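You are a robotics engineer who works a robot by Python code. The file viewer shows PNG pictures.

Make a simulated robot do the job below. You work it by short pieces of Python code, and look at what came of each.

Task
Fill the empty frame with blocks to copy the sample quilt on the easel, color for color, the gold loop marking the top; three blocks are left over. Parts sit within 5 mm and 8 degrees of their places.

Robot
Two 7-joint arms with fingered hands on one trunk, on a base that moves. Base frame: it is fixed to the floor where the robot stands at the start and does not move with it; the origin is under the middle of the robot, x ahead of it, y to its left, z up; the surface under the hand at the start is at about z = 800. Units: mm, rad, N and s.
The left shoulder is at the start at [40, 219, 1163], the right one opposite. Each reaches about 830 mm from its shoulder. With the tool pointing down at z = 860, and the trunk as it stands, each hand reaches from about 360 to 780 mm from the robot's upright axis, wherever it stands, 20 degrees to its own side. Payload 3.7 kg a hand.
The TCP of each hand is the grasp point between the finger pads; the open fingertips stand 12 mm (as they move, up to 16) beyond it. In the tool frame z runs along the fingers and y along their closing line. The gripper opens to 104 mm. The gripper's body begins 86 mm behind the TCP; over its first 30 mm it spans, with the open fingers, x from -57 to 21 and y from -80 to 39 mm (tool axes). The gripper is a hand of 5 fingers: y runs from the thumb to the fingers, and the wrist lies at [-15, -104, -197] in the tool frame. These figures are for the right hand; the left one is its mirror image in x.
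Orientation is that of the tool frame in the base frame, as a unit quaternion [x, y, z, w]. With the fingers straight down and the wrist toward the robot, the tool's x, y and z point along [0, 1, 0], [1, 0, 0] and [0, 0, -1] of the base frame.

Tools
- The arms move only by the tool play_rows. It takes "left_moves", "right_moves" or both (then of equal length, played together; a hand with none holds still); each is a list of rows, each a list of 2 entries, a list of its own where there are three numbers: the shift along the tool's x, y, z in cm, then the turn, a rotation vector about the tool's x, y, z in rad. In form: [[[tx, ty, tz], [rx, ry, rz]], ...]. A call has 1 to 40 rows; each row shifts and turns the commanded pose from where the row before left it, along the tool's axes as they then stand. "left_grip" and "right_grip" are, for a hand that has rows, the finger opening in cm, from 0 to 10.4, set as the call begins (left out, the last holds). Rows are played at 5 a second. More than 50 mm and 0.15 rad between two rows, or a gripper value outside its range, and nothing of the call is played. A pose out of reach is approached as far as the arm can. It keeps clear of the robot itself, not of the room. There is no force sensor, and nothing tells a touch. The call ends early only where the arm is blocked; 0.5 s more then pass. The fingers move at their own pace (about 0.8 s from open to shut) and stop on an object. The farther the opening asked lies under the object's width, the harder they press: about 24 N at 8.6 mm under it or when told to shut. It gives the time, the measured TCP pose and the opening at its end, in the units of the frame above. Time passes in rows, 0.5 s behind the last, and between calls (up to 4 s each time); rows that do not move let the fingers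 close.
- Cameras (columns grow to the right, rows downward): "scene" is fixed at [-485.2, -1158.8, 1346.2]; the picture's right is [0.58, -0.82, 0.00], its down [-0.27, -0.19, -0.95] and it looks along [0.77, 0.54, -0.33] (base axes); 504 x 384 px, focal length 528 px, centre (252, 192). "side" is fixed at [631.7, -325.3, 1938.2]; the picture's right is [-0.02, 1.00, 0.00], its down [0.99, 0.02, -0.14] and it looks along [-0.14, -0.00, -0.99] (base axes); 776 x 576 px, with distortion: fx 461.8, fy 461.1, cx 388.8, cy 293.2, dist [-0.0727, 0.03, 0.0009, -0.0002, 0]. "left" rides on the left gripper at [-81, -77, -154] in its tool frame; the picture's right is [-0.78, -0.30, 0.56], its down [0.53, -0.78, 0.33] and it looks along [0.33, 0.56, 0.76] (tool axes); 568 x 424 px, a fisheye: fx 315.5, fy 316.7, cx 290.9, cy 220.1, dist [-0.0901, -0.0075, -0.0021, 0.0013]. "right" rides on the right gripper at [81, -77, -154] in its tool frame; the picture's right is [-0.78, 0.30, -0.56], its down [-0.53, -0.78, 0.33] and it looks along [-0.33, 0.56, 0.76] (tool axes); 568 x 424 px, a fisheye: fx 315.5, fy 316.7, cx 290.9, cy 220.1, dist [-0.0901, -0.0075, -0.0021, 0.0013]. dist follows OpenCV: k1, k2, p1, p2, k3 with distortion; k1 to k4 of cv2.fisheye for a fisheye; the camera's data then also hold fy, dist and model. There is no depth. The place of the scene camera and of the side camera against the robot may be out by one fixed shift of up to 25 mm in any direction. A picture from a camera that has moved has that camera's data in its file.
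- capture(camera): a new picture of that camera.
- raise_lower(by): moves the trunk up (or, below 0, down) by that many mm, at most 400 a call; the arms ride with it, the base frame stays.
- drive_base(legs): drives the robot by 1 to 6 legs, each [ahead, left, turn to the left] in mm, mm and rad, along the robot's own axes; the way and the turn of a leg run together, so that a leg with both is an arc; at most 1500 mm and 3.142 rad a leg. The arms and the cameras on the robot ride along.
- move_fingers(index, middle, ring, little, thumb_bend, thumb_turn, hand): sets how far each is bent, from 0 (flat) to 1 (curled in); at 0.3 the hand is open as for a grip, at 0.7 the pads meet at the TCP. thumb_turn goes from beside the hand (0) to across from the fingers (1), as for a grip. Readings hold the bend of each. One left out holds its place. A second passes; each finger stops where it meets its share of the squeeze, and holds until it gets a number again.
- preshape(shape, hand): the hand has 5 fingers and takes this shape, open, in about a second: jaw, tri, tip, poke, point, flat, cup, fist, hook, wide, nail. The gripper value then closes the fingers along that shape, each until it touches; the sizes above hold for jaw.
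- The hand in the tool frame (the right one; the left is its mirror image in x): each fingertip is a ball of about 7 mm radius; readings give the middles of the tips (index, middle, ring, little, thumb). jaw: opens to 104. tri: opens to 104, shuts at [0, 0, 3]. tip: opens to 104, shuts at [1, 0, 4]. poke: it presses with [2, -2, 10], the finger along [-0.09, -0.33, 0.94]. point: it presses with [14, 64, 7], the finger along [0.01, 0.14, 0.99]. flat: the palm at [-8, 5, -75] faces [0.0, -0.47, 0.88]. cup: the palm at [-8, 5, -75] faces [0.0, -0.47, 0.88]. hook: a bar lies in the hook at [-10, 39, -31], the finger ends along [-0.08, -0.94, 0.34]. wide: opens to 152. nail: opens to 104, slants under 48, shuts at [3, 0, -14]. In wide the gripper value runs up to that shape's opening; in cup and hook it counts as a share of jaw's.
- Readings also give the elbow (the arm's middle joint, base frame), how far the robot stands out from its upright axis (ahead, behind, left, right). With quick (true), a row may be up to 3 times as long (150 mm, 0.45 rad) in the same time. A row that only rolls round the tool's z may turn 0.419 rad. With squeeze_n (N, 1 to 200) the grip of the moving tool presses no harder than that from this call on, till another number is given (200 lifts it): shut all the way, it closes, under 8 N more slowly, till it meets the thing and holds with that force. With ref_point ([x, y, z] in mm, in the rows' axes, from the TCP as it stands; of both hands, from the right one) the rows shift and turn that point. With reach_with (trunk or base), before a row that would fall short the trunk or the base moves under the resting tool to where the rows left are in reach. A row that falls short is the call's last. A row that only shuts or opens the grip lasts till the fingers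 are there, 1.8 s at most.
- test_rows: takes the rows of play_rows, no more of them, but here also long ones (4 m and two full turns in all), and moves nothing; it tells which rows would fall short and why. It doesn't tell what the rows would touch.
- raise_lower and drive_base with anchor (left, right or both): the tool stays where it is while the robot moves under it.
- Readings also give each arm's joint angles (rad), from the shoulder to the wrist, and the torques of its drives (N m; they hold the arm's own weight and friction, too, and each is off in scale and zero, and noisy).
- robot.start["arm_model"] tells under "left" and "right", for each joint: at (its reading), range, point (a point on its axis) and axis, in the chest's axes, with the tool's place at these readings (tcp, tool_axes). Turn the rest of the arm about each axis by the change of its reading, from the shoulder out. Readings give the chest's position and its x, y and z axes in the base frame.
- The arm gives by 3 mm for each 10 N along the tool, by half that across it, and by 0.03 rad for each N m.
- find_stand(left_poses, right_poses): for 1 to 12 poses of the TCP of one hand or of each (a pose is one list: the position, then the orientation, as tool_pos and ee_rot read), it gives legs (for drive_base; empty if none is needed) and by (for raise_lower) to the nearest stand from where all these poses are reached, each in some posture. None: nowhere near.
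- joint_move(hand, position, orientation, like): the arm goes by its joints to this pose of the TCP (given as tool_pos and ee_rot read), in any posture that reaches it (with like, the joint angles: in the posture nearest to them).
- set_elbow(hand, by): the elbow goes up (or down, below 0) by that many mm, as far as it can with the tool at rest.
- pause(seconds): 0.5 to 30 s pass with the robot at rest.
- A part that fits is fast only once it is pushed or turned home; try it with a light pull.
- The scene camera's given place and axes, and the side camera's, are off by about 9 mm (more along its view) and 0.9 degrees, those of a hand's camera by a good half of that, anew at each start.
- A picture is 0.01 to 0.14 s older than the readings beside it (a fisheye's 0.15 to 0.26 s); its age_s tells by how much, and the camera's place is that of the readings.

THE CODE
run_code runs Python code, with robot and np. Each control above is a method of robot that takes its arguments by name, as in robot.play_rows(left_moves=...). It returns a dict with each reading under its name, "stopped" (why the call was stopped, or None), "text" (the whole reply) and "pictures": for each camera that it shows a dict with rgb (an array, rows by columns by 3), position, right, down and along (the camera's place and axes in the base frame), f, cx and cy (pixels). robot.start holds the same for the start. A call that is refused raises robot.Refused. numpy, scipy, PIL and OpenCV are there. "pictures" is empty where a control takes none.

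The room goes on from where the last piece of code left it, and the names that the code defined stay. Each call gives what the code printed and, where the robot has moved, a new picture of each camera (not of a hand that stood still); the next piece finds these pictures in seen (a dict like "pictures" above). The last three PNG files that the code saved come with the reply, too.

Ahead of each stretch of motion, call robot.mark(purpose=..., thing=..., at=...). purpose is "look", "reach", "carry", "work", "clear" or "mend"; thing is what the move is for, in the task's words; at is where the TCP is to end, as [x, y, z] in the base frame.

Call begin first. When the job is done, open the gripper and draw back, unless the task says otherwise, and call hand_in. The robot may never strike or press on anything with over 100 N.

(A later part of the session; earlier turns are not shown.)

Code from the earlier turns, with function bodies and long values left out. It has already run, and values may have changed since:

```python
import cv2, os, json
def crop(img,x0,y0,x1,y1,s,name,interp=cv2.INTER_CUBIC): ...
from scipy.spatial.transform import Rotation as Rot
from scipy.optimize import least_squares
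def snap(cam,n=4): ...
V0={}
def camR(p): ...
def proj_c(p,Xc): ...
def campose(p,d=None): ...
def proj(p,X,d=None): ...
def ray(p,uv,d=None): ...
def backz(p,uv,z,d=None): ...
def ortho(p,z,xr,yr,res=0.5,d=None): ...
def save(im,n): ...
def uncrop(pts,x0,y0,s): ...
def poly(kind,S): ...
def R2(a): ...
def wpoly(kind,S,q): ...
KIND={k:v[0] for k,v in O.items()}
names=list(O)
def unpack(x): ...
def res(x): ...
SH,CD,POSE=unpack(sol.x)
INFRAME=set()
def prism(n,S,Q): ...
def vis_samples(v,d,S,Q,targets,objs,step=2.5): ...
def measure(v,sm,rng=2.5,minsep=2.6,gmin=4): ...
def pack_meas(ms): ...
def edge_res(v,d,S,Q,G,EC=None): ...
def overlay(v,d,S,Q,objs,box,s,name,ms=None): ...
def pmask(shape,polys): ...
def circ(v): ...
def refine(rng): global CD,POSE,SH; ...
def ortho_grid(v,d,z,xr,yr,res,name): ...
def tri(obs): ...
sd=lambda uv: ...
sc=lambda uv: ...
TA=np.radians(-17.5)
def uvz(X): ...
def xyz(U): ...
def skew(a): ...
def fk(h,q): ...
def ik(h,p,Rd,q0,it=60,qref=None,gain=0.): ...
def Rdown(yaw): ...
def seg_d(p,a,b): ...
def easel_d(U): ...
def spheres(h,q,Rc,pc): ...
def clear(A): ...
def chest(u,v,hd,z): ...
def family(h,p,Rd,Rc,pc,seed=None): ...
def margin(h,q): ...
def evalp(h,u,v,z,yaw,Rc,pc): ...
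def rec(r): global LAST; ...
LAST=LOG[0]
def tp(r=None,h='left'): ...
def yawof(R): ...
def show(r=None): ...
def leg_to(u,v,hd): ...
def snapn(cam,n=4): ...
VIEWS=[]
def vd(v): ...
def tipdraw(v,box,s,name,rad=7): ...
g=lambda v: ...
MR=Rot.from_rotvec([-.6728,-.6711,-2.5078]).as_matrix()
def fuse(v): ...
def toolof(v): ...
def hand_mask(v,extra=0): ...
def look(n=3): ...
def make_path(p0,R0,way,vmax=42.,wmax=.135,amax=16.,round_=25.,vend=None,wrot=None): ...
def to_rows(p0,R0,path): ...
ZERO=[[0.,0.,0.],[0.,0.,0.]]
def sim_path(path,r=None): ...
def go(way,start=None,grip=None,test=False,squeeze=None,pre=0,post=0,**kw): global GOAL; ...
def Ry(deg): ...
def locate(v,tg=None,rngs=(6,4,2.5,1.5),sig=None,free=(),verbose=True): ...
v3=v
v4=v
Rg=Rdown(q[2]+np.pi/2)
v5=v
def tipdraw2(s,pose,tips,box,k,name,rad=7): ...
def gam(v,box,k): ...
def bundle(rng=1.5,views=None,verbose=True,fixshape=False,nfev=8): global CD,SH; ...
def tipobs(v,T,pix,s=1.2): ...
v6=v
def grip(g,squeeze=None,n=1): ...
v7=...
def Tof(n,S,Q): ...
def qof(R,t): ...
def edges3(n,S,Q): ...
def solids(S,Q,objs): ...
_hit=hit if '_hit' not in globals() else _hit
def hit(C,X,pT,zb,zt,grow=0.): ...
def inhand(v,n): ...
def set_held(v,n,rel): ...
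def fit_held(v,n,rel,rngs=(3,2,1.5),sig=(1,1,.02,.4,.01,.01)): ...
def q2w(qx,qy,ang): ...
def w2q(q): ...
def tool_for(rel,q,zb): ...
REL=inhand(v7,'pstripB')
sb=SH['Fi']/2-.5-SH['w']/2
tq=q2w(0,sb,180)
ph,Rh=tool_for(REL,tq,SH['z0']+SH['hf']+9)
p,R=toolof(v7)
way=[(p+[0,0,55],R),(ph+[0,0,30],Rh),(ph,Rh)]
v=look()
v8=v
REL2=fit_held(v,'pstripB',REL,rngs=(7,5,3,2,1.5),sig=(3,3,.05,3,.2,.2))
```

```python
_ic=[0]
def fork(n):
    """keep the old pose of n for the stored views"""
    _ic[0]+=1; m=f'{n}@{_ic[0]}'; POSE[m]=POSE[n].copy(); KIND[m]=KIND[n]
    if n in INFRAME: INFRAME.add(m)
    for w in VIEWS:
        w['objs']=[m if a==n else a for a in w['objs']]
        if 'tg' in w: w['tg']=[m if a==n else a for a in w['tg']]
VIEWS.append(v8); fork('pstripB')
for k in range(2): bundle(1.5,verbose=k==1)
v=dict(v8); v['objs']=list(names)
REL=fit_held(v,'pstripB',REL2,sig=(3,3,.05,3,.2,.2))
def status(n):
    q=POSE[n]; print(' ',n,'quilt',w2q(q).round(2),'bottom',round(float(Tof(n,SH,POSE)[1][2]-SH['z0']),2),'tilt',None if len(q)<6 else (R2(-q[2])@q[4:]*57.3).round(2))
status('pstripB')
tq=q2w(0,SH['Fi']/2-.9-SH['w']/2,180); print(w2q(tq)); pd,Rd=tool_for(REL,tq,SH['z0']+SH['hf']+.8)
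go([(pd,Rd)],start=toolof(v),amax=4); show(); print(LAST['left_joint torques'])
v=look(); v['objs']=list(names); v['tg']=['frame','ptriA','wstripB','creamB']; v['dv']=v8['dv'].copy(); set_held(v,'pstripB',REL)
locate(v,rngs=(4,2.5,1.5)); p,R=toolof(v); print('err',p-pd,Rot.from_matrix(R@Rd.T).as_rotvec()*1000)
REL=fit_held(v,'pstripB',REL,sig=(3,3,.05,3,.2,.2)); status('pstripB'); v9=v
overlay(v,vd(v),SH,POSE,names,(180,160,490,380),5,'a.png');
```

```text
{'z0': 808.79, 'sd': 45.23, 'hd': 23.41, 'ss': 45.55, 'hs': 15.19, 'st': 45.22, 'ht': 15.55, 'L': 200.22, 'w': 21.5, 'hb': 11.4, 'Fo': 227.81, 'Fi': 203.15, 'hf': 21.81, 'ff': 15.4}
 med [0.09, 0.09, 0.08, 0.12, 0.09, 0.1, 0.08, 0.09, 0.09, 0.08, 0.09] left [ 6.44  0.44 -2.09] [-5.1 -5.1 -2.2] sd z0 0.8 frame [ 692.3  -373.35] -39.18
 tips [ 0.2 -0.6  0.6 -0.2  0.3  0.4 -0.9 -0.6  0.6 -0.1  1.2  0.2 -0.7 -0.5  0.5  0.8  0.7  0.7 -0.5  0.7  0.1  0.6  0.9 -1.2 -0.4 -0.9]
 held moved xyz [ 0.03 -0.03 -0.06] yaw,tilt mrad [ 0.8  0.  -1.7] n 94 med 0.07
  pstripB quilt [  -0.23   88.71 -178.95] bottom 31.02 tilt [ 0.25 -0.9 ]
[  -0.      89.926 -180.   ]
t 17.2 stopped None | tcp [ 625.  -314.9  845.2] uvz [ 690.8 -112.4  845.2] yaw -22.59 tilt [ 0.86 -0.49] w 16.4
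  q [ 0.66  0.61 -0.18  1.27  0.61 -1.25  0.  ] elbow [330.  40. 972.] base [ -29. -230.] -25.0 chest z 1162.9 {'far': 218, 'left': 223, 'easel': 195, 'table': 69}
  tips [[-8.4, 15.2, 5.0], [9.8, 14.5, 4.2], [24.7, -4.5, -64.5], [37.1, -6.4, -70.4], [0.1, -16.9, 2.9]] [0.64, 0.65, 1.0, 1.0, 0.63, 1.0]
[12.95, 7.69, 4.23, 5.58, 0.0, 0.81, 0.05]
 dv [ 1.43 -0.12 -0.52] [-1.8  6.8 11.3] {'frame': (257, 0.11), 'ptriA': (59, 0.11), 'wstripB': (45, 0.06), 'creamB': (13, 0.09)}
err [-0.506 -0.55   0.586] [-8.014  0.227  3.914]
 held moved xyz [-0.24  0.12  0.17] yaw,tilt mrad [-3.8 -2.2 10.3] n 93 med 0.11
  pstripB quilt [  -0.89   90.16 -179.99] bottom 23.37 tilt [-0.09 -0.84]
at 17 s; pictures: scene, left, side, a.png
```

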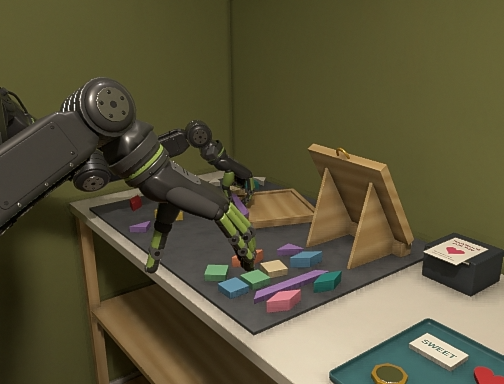

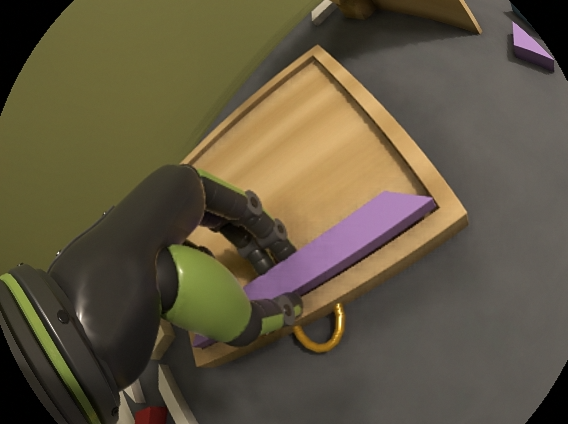

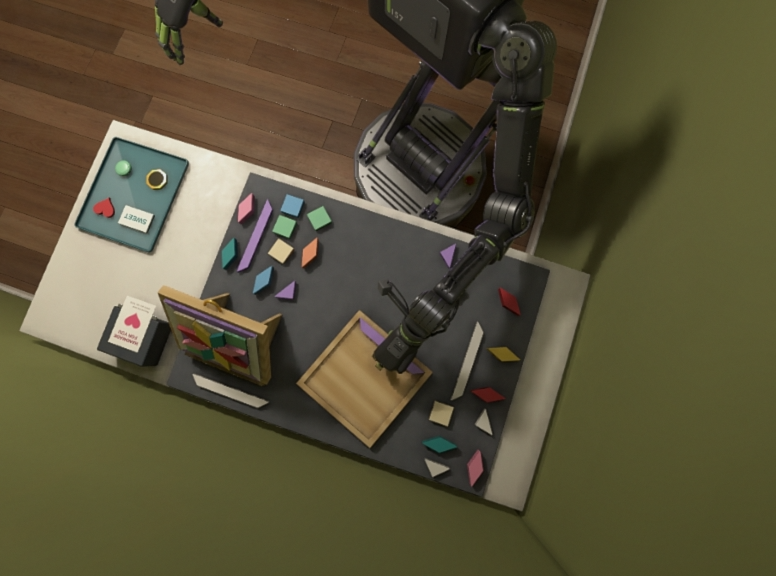

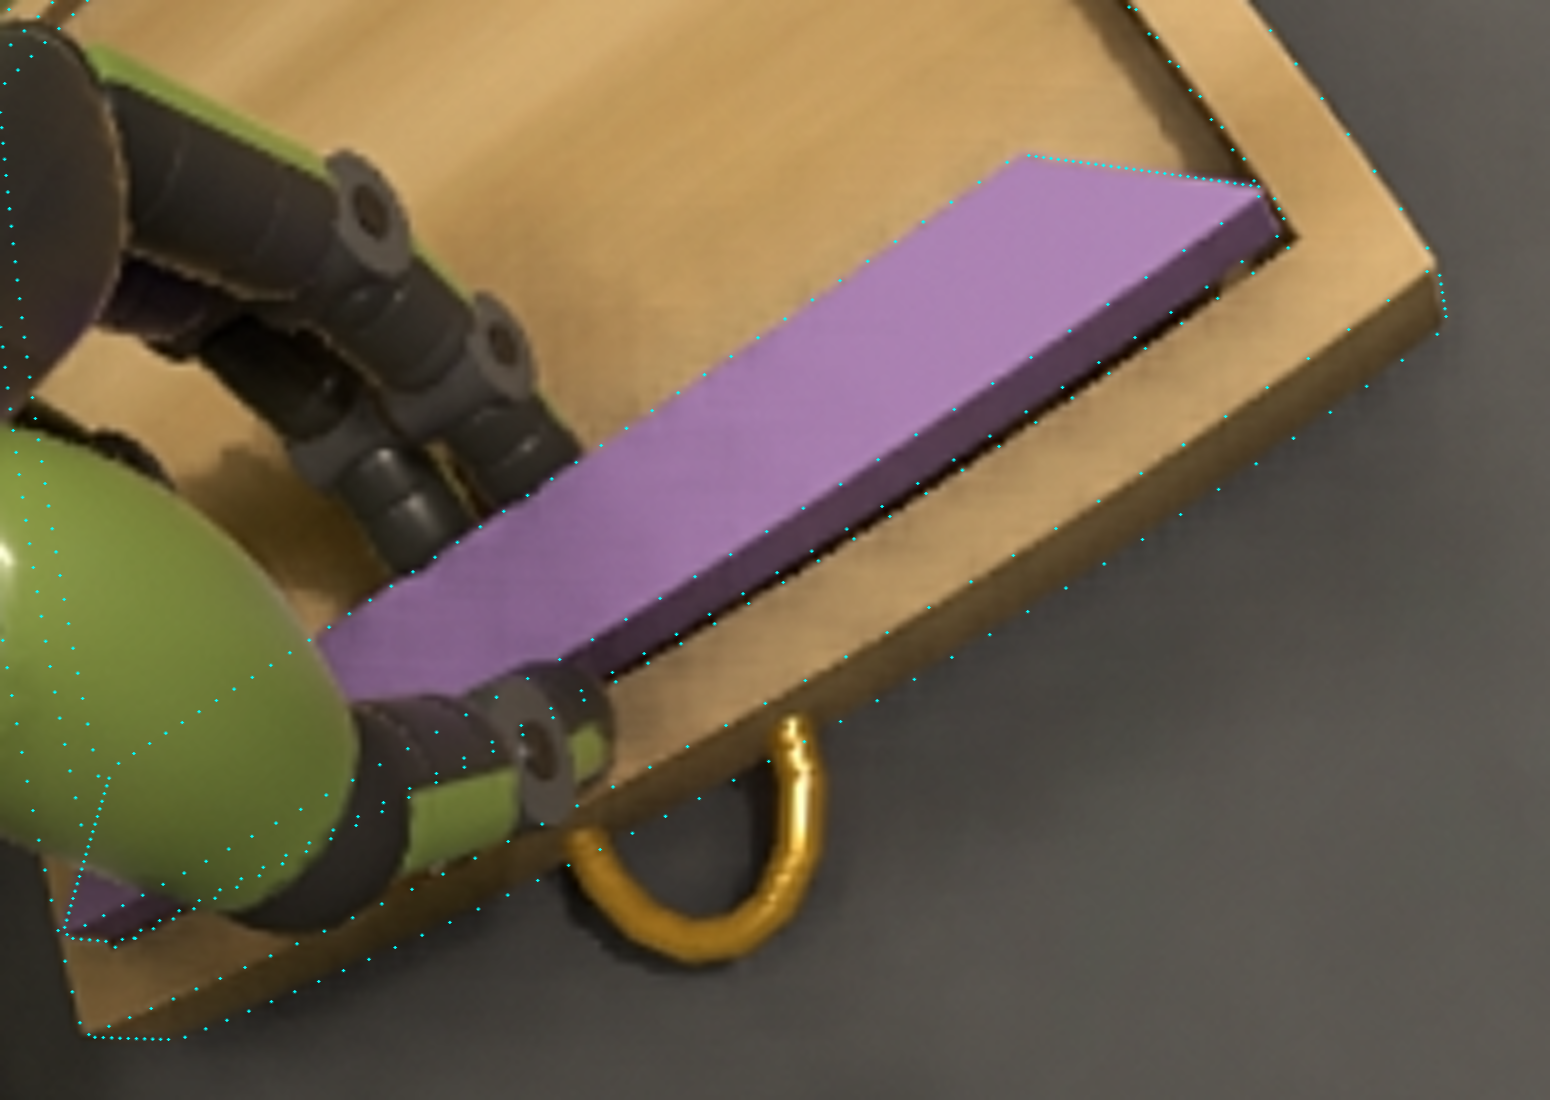

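```python
for w in (v3,v4,v5,v6,v7,v8,v9):
    p,R=tp(w['read']); Rc=camR(w).T@MR.T; pv,Rv=toolof(w)
    print('cam-read',(Rot.from_matrix(R.T@Rc).as_rotvec()*1000).round(1),'vision-read',(Rot.from_matrix(R.T@Rv).as_rotvec()*1000).round(1),(pv-p).round(1),w['along'],w['right'])
w=look(); print(w['along'],w['right'],np.abs(w['avg']/w['avg'].mean()-v9['avg']/v9['avg'].mean()).mean())
g=lambda v:cv2.cvtColor(v['avg'],cv2.COLOR_RGB2GRAY)[20:170,250:500]
print(cv2.phaseCorrelate(g(w),g(v9)))
ims=[robot.capture(camera='left')['pictures']['left'] for i in range(3)]
print([(i['along'],i['position'],i['age_s']) for i in ims])
overlay(v9,vd(v9),SH,POSE,names,(130,0,568,424),3,'a.png');
```

```text
cam-read [-1.4  0.6  1.3] vision-read [-2.3  0.2  1.6] [-2.3 -0.6  0.5] [ 0.63   0.153 -0.761] [-0.51  -0.658 -0.554]
cam-read [-1.2  1.2  1.2] vision-read [0.4 1.6 1. ] [-0.6  0.5  1.9] [ 0.628  0.152 -0.763] [-0.519 -0.649 -0.556]
cam-read [ 0.9 -0.2  0.6] vision-read [-0.6  0.3  0.8] [ 0.   0.8 -0.2] [ 0.634  0.154 -0.758] [-0.51  -0.654 -0.559]
cam-read [1.8 1.3 2.4] vision-read [1.2 0.7 4.1] [ 0.9 -0.4 -0.1] [ 0.627  0.158 -0.763] [-0.513 -0.653 -0.557]
cam-read [1.7 2.7 2.6] vision-read [1.7 2.8 3.7] [ 0.5  0.3 -0.4] [ 0.628  0.158 -0.762] [-0.512 -0.653 -0.557]
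cam-read [-0.1  2.7 -1.2] vision-read [-0.2  2.4 -0.3] [-0.1 -1.3 -0.2] [ 0.646 -0.084 -0.759] [-0.714 -0.418 -0.561]
cam-read [-2.   1.8  1.6] vision-read [-10.8   0.3  -8.3] [-1.5 -0.9  0.3] [ 0.644 -0.09  -0.76 ] [-0.724 -0.393 -0.567]
[ 0.644 -0.09  -0.76 ] [-0.724 -0.393 -0.567] 0.0064906185
((-0.006226179543801891, 0.00014218752919248345), 1.0040348213704426)
[(array([ 0.644, -0.09 , -0.76 ]), array([ 510.6, -330.4,  998.4]), 0.246), (array([ 0.644, -0.09 , -0.76 ]), array([ 510.6, -330.4,  998.4]), 0.246), (array([ 0.644, -0.09 , -0.76 ]), array([ 510.6, -330.4,  998.4]), 0.246)]
at 17 s; pictures: a.png
```

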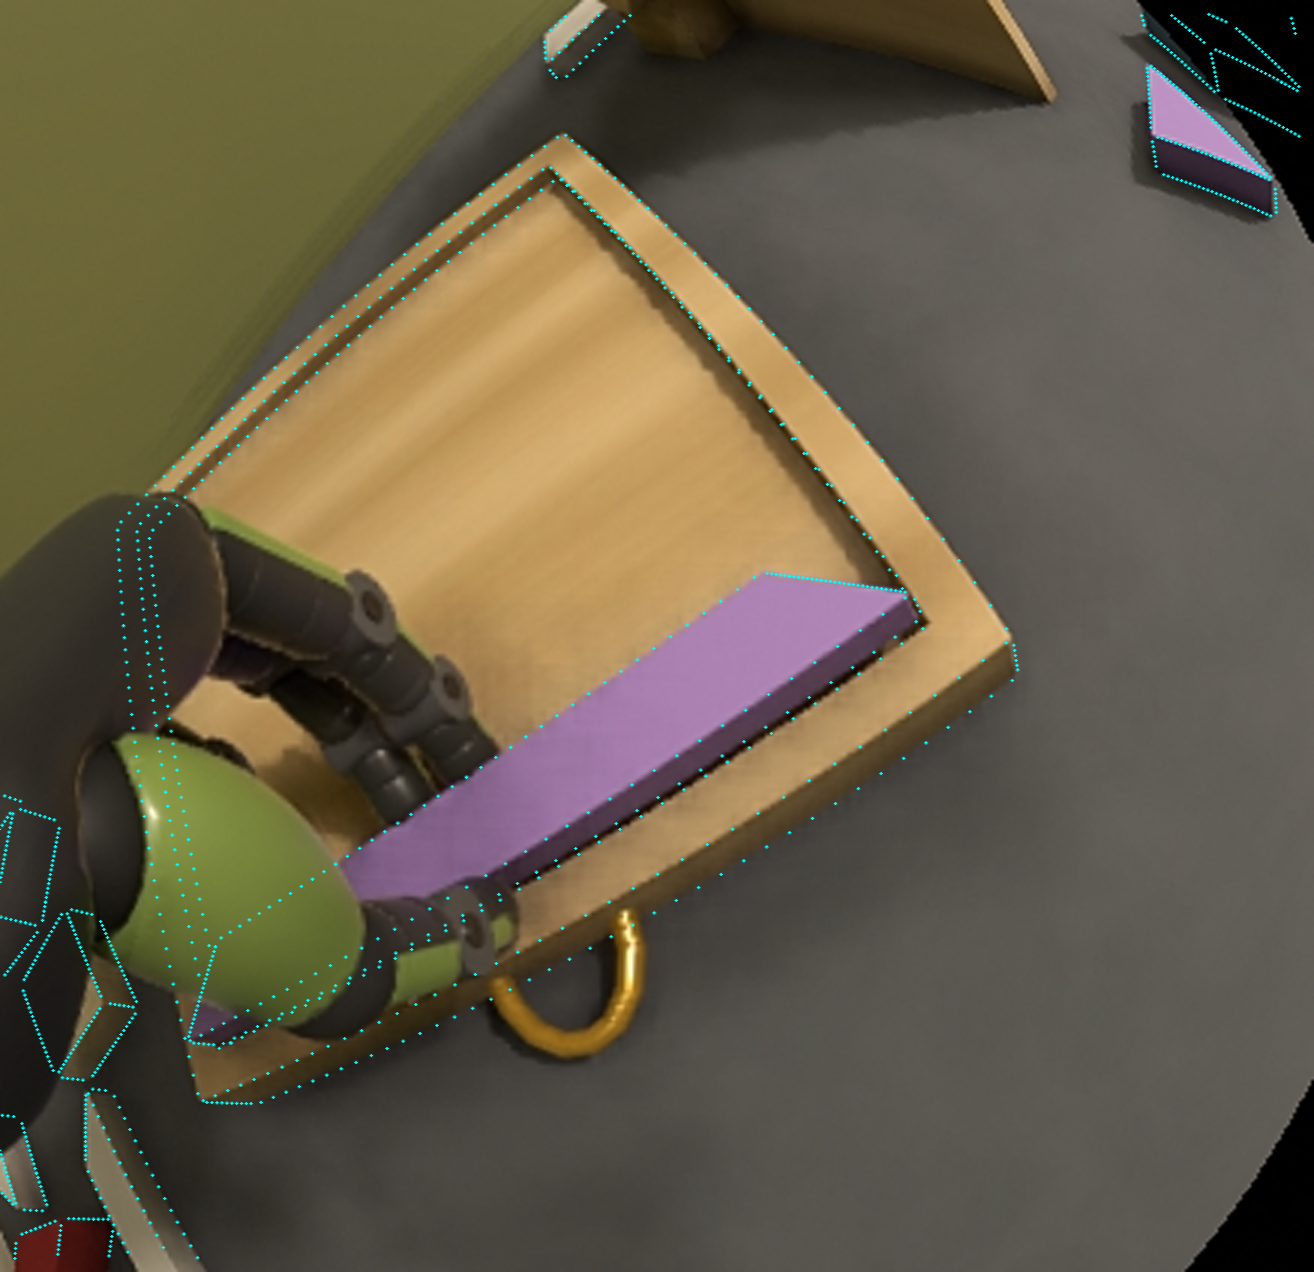

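```python
rec(robot.pause(seconds=.5)); show()
v=look(); v['objs']=list(names); v['tg']=['frame','ptriA','wstripB','creamB']; set_held(v,'pstripB',REL)
locate(v,rngs=(4,2.5,1.5)); p,R=toolof(v); print('err',p-pd,Rot.from_matrix(R@Rd.T).as_rotvec()*1000)
REL=fit_held(v,'pstripB',REL,sig=(3,3,.05,3,.2,.2)); status('pstripB'); v10=v
print(cv2.phaseCorrelate(g(v10),g(v9)))
overlay(v,vd(v),SH,POSE,names,(180,160,490,380),5,'a.png');
```

```text
t 17.7 stopped None | tcp [ 625.2 -314.8  845.2] uvz [ 690.9 -112.2  845.2] yaw -22.44 tilt [ 0.91 -0.33] w 16.4
  q [ 0.66  0.61 -0.18  1.27  0.6  -1.24  0.01] elbow [330.  40. 972.] base [ -29. -230.] -25.0 chest z 1162.8 {'far': 218, 'left': 223, 'easel': 195, 'table': 69}
  tips [[-8.4, 15.2, 5.0], [9.8, 14.5, 4.2], [24.7, -4.5, -64.5], [37.1, -6.4, -70.4], [0.1, -16.9, 2.9]] [0.64, 0.65, 1.0, 1.0, 0.63, 1.0]
 dv [ 0.68 -0.45 -0.44] [0.4 1.4 1.4] {'frame': (258, 0.12), 'ptriA': (61, 0.12), 'wstripB': (44, 0.04), 'creamB': (14, 0.08)}
err [-0.399 -0.367  0.586] [-2.64   3.926 -1.331]
 held moved xyz [ 0.23 -0.26 -0.32] yaw,tilt mrad [ 2.   0.3 -8.7] n 92 med 0.09
  pstripB quilt [ -0.71  89.94 179.83] bottom 23.05 tilt [-0.08 -0.4 ]
((0.5559766357144724, 0.4281751174086139), 0.9046721419270833)
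at 18 s; pictures: scene, side, a.png
```

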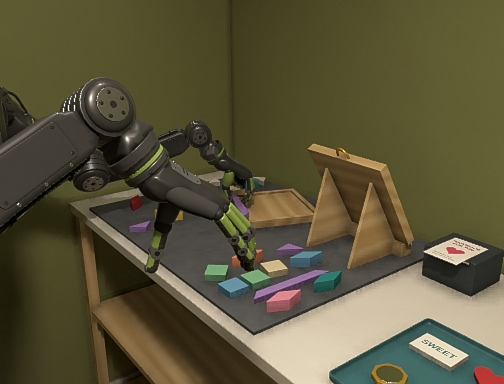

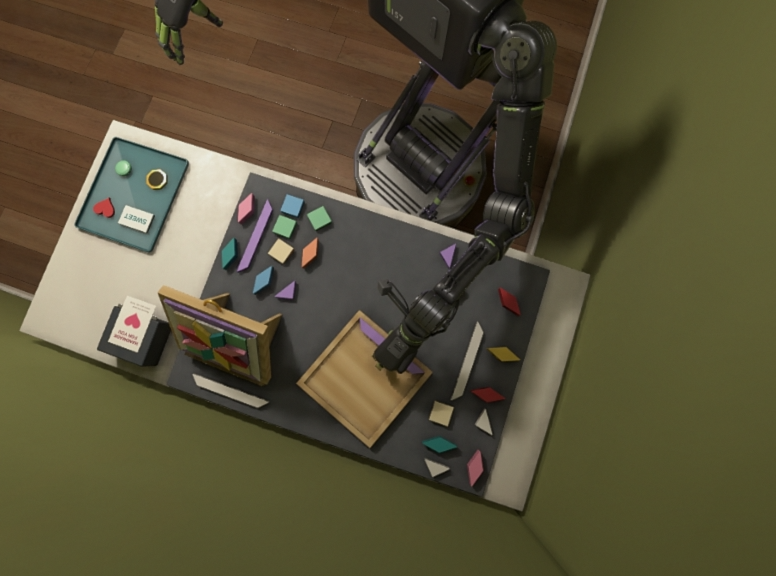

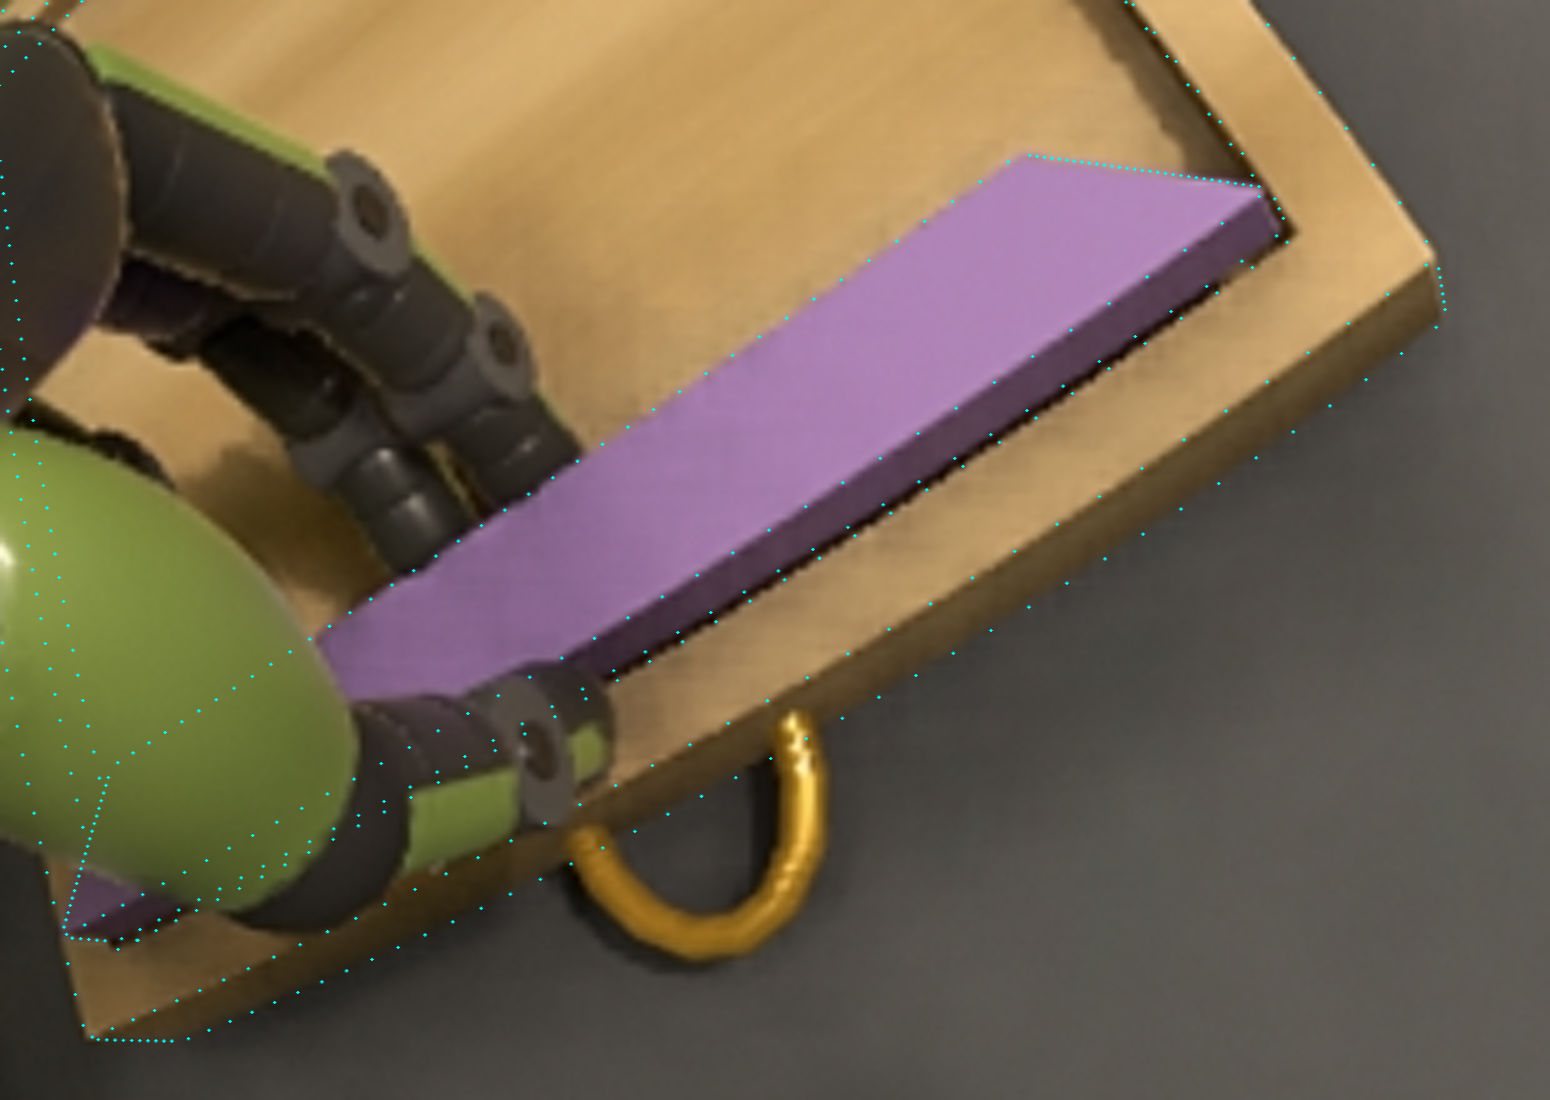

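```python
tq=q2w(0,SH['Fi']/2-.8-SH['w']/2,180); pd,Rd=tool_for(REL,tq,SH['z0']+SH['hf']-.2)
p,R=toolof(v10); t=Tof('pstripB',SH,POSE)[1]
go([(p+np.r_[tq[:2],SH['z0']+SH['hf']-.2]-t,R)],start=(p,R),amax=4,post=1); print(LAST['left_joint torques'])
robot.mark(purpose='clear',thing='purple border strip',at=[*pd.round()])
grip(3.0,n=2); show()
v=look(); v['objs']=list(names); v['tg']=['frame','ptriA','wstripB','creamB']
INFRAME.add('pstripB'); POSE['pstripB']=tq.copy()
locate(v,rngs=(4,2.5,1.5)); v['tg']=v['tg']+['pstripB']; locate(v,rngs=(4,2.5,1.5),free=['pstripB']); status('pstripB'); v11=v
overlay(v,vd(v),SH,POSE,names,(180,160,490,380),5,'a.png');
```

```text
[13.87, 7.93, 3.55, 5.6, 0.1, 0.72, 0.03]
t 19.8 stopped None | tcp [ 625.5 -314.1  843.6] uvz [ 691.  -111.5  843.6] yaw -22.44 tilt [ 0.91 -0.33] w 29.3
  q [ 0.66  0.61 -0.18  1.26  0.6  -1.24  0.  ] elbow [330.  40. 972.] base [ -29. -230.] -25.0 chest z 1162.8 {'far': 218, 'left': 223, 'easel': 196, 'table': 69}
  tips [[-8.6, 22.0, 4.1], [9.4, 22.1, 3.9], [25.4, -7.1, -56.0], [35.6, -8.3, -64.3], [0.2, -23.9, 3.2]] [0.59, 0.58, 0.95, 0.98, 0.59, 1.0]
 dv [ 0.53 -0.42 -0.21] [0.3 2.7 1.1] {'frame': (250, 0.11), 'ptriA': (56, 0.1), 'wstripB': (44, 0.08), 'creamB': (14, 0.04)}
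 dv [ 0.53 -0.42 -0.22] [0.3 2.7 1.2] {'frame': (248, 0.11), 'ptriA': (56, 0.1), 'wstripB': (44, 0.08), 'creamB': (14, 0.04), 'pstripB': (73, 0.11)}
  pstripB quilt [  0.74  89.49 179.65] bottom 15.4 tilt None
at 20 s; pictures: scene, left, side, a.png
```

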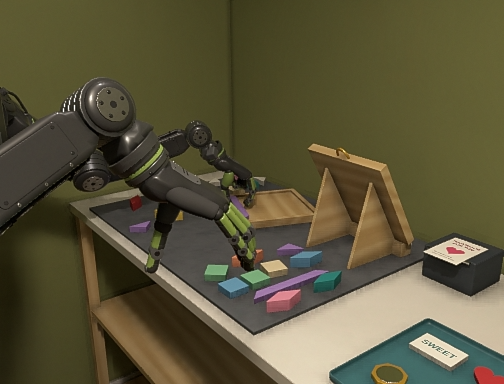

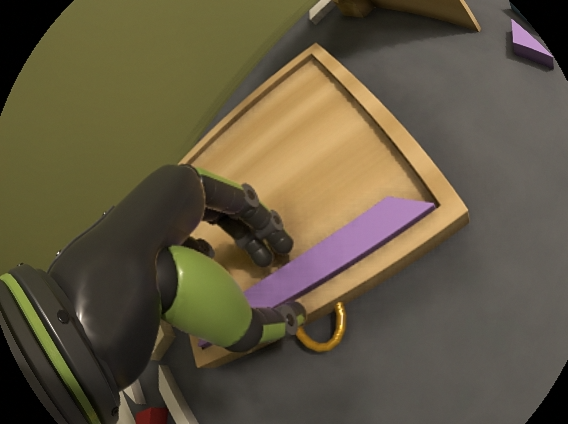

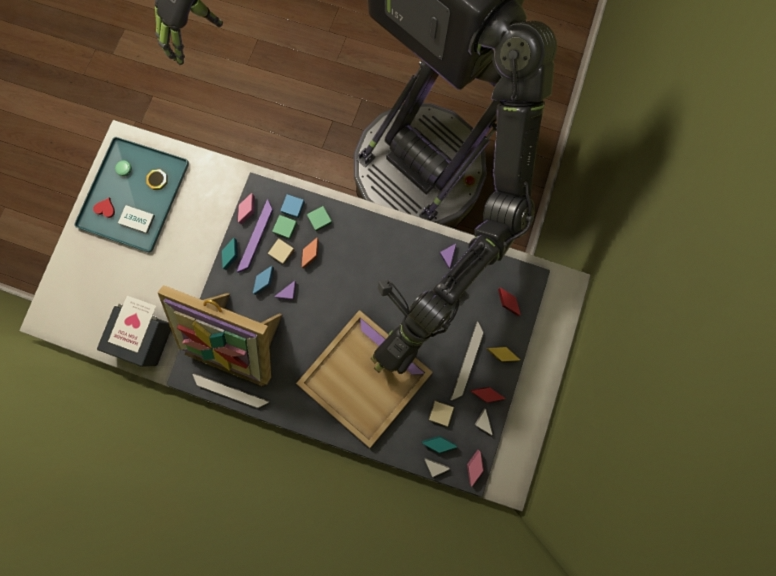

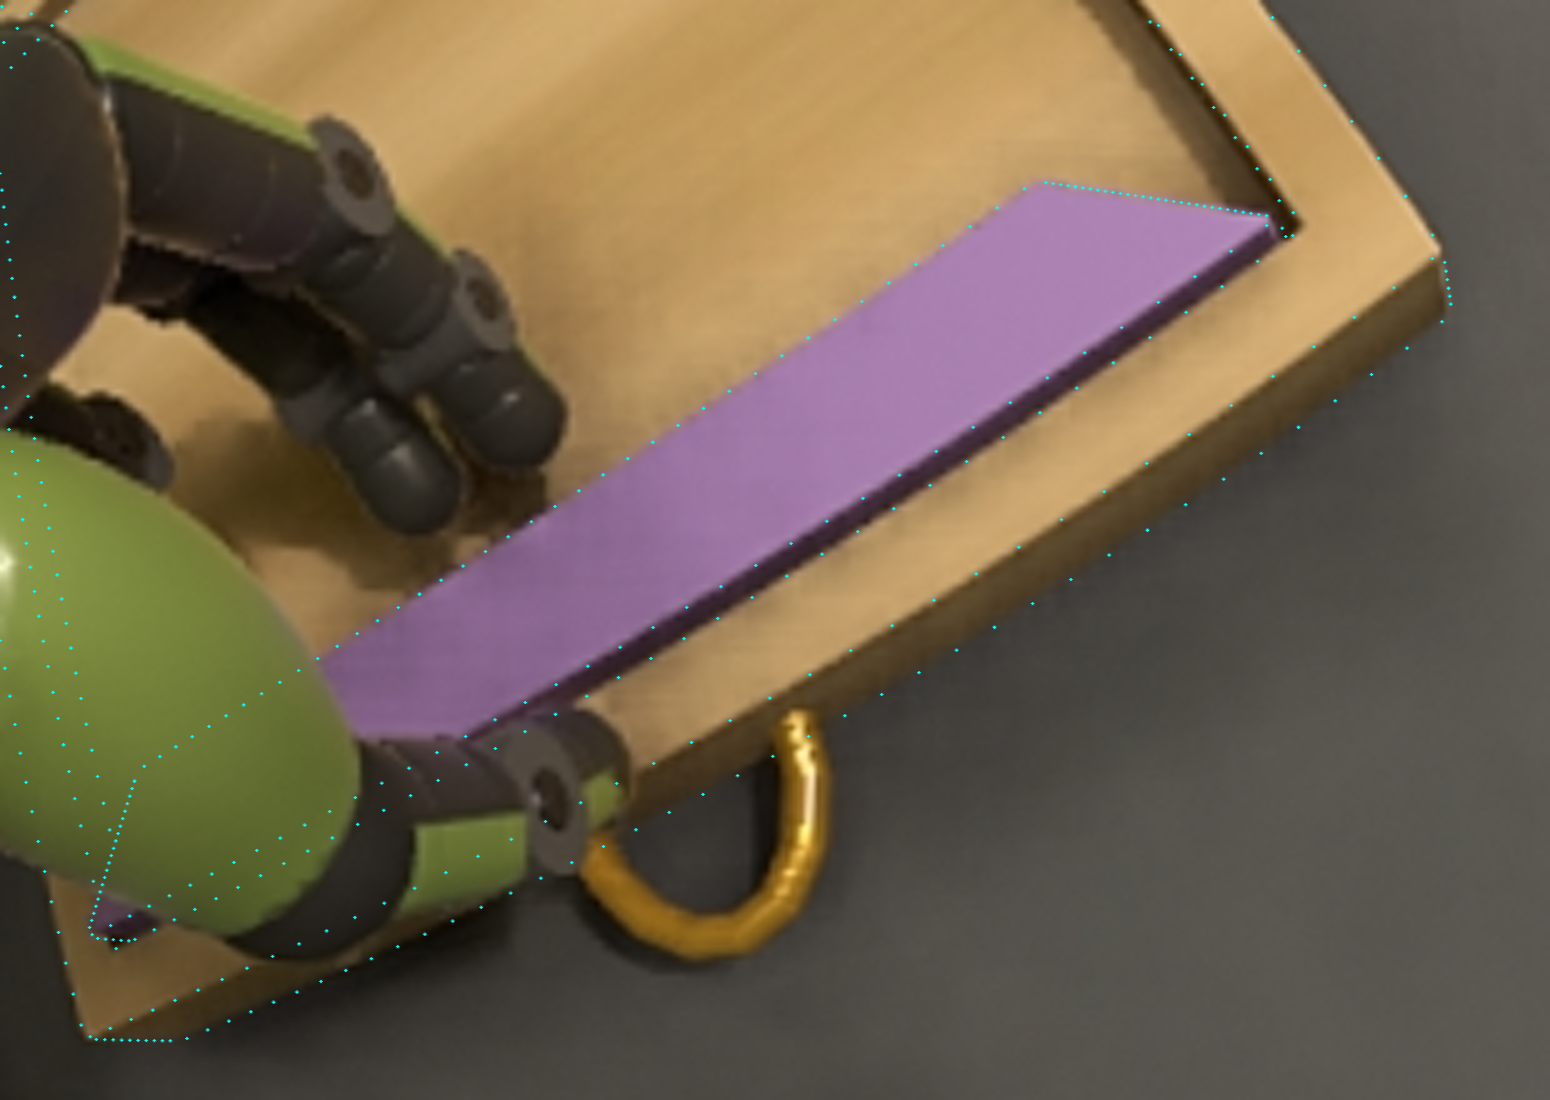

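```python
def dirq(qx,qy): a=POSE['frame'][2]+np.pi/2; return np.r_[R2(a)@[qx,qy],0]
p,R=toolof(v11); Ro,t=inhand(v11,'pstripB'); print(t)
edge=t[1]+SH['w']/2; dz=(p[2]-4)-(SH['z0']+SH['ff']+SH['hb']); gap=22.05-np.sqrt(49-dz**2)-edge; wall=SH['Fi']/2-SH['w']/2-w2q(POSE['pstripB'])[1]
print(edge,dz,gap,wall)
robot.mark(purpose='work',thing='purple border strip',at=[*(p+dirq(0,gap+wall+.6)).round()])
go([(p+dirq(0,gap+wall+.6),R)],start=(p,R),amax=3,post=2); show(); print(LAST['left_joint torques'])
v=look(); v['objs']=list(names); v['tg']=['frame','ptriA','wstripB','creamB']; f0=POSE['frame'].copy()
locate(v,rngs=(4,2.5,1.5)); v['tg']=v['tg']+['pstripB']; locate(v,rngs=(3,2,1.5),free=['pstripB','frame']); status('pstripB'); v12=v; print(POSE['frame']-f0,toolof(v)[0]-p,dirq(0,gap+wall+.6))
overlay(v,vd(v),SH,POSE,names,(180,160,490,380),5,'a.png');
```

```text
[-1.831  0.087 20.088]
10.837776425267359 4.716542703834989 6.039774935751202 1.3337122092489437
t 21.1 stopped None | tcp [ 618.  -309.1  842.5] uvz [ 682.3 -109.   842.5] yaw -22.44 tilt [ 0.91 -0.33] w 29.8
  q [ 0.63  0.62 -0.17  1.31  0.61 -1.25  0.02] elbow [327.  44. 967.] base [ -29. -230.] -25.0 chest z 1162.8 {'far': 225, 'left': 217, 'easel': 199, 'table': 66}
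  tips [[-8.6, 22.0, 4.1], [9.4, 22.1, 3.9], [24.7, -7.5, -54.7], [35.9, -8.9, -62.3], [0.2, -23.9, 3.2]] [0.58, 0.58, 0.95, 0.96, 0.59, 1.0]
[12.73, 7.68, 3.28, 5.22, 0.0, 0.65, -0.03]
 dv [-0.48 -0.65 -0.44] [-0.7  2.5  1.5] {'frame': (243, 0.09), 'ptriA': (64, 0.11), 'wstripB': (50, 0.06), 'creamB': (7, 0.04)}
 dv [-0.82 -0.52 -0.3 ] [-1.3  1.8  1.3] {'frame': (243, 0.1), 'ptriA': (65, 0.11), 'wstripB': (50, 0.07), 'creamB': (7, 0.09), 'pstripB': (67, 0.11)}
  pstripB quilt [  0.69  90.14 179.78] bottom 15.4 tilt None
[ 0.208  0.033 -0.   ] [-5.573  4.942  0.004] [-6.178  5.04   0.   ]
at 21 s; pictures: scene, left, side, a.png
```

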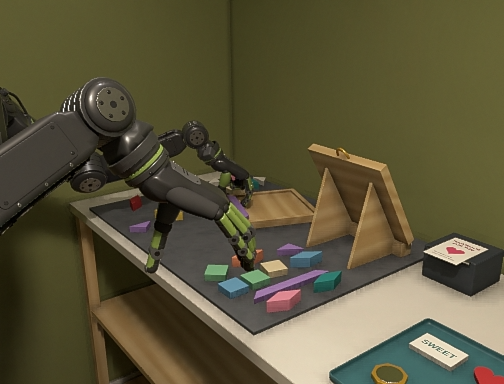

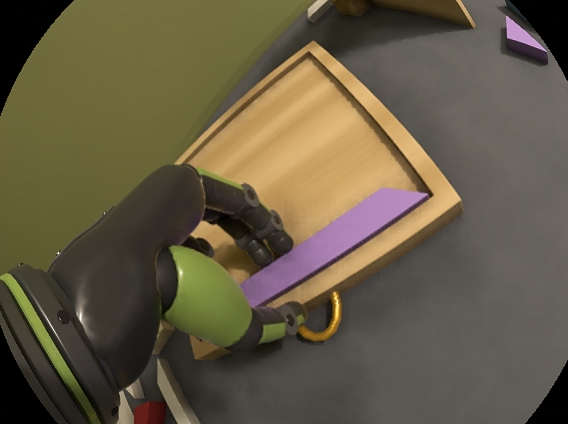

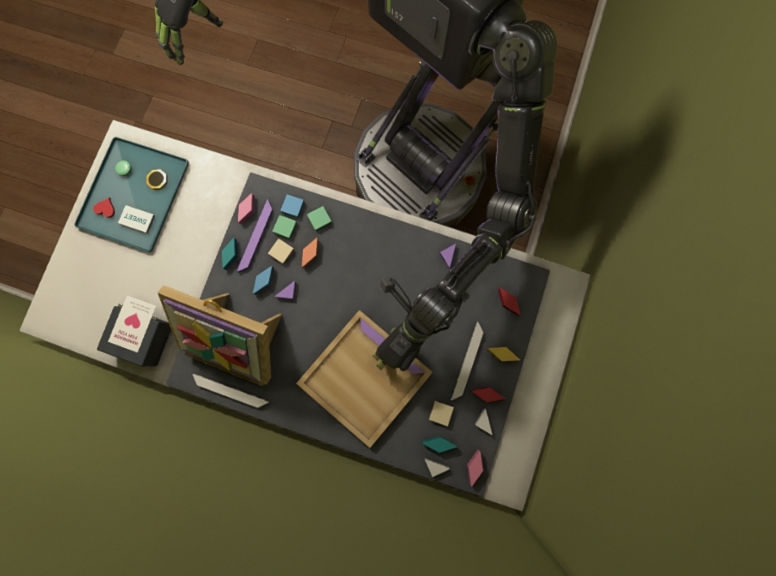

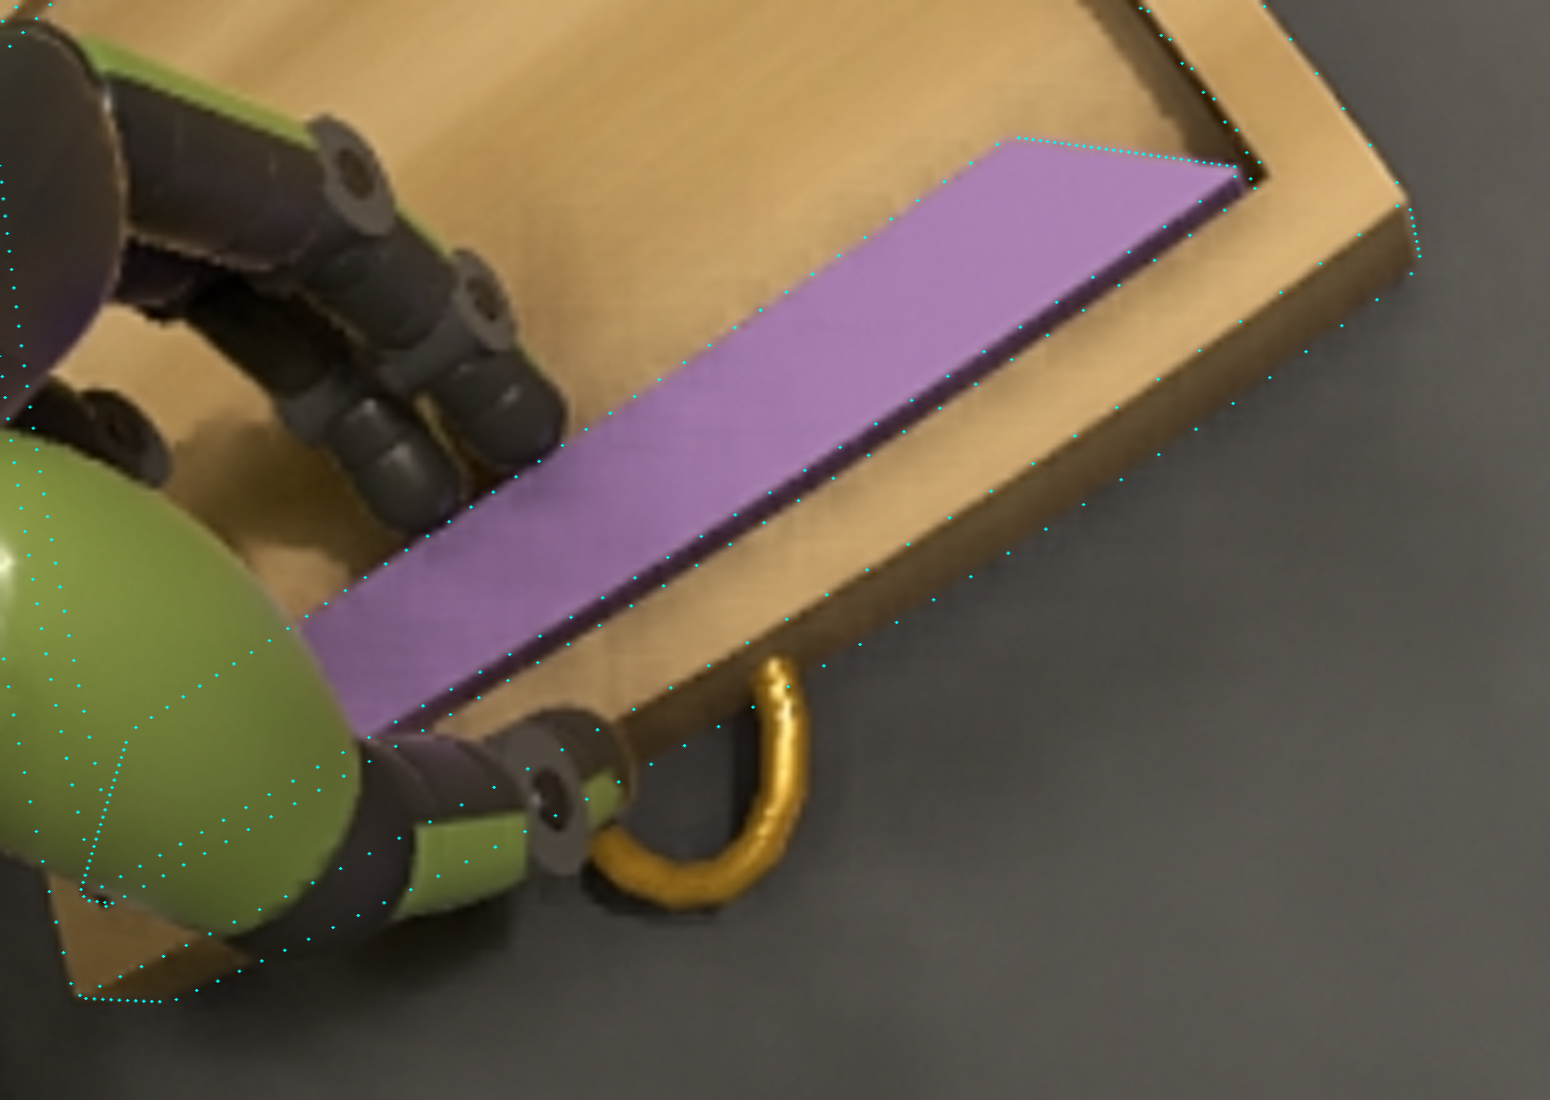

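```python
s=snapn('side',4); p,R=toolof(v12)
def tool_ortho(s,p,R,zt,name,xr=(-110,80),yr=(-130,80),res=.2):
    xs=np.arange(*xr,res); ys=np.arange(*yr,res); X,Y=np.meshgrid(xs,ys)
    uv=proj(s,np.stack([X,Y,np.full_like(X,zt)],-1)@R.T+p,vd(s)).astype(np.float32); im=cv2.remap(s['rgb'],uv[...,0],uv[...,1],cv2.INTER_CUBIC)
    im=np.clip(255*(im/255.)**.7,0,255).astype(np.uint8).copy()
    for x in range(-100,80,20): c=int((x-xr[0])/res); cv2.line(im,(c,0),(c,im.shape[0]),(0,160,160),1); cv2.putText(im,str(x),(c+2,12),0,.45,(255,255,0),1)
    for y in range(-120,80,20): c=int((y-yr[0])/res); cv2.line(im,(0,c),(im.shape[1],c),(0,160,160),1); cv2.putText(im,str(y),(2,c-3),0,.45,(255,255,0),1)
    save(im,name)
tool_ortho(s,p,R,-45,'a.png')
def boost(v,box,k,name):
    c=crop(v['rgb'],*box,k,name).astype(float); lo,hi=np.percentile(c,1),np.percentile(c,70); save(np.clip((c-lo)/(hi-lo)*200,0,255).astype(np.uint8),name)
boost(v4,(20,0,200,160),6,'b.png'); boost(V0['left'],(190,0,370,160),6,'c.png')
```

```text
at 21 s; pictures: a.png, b.png, c.png
```

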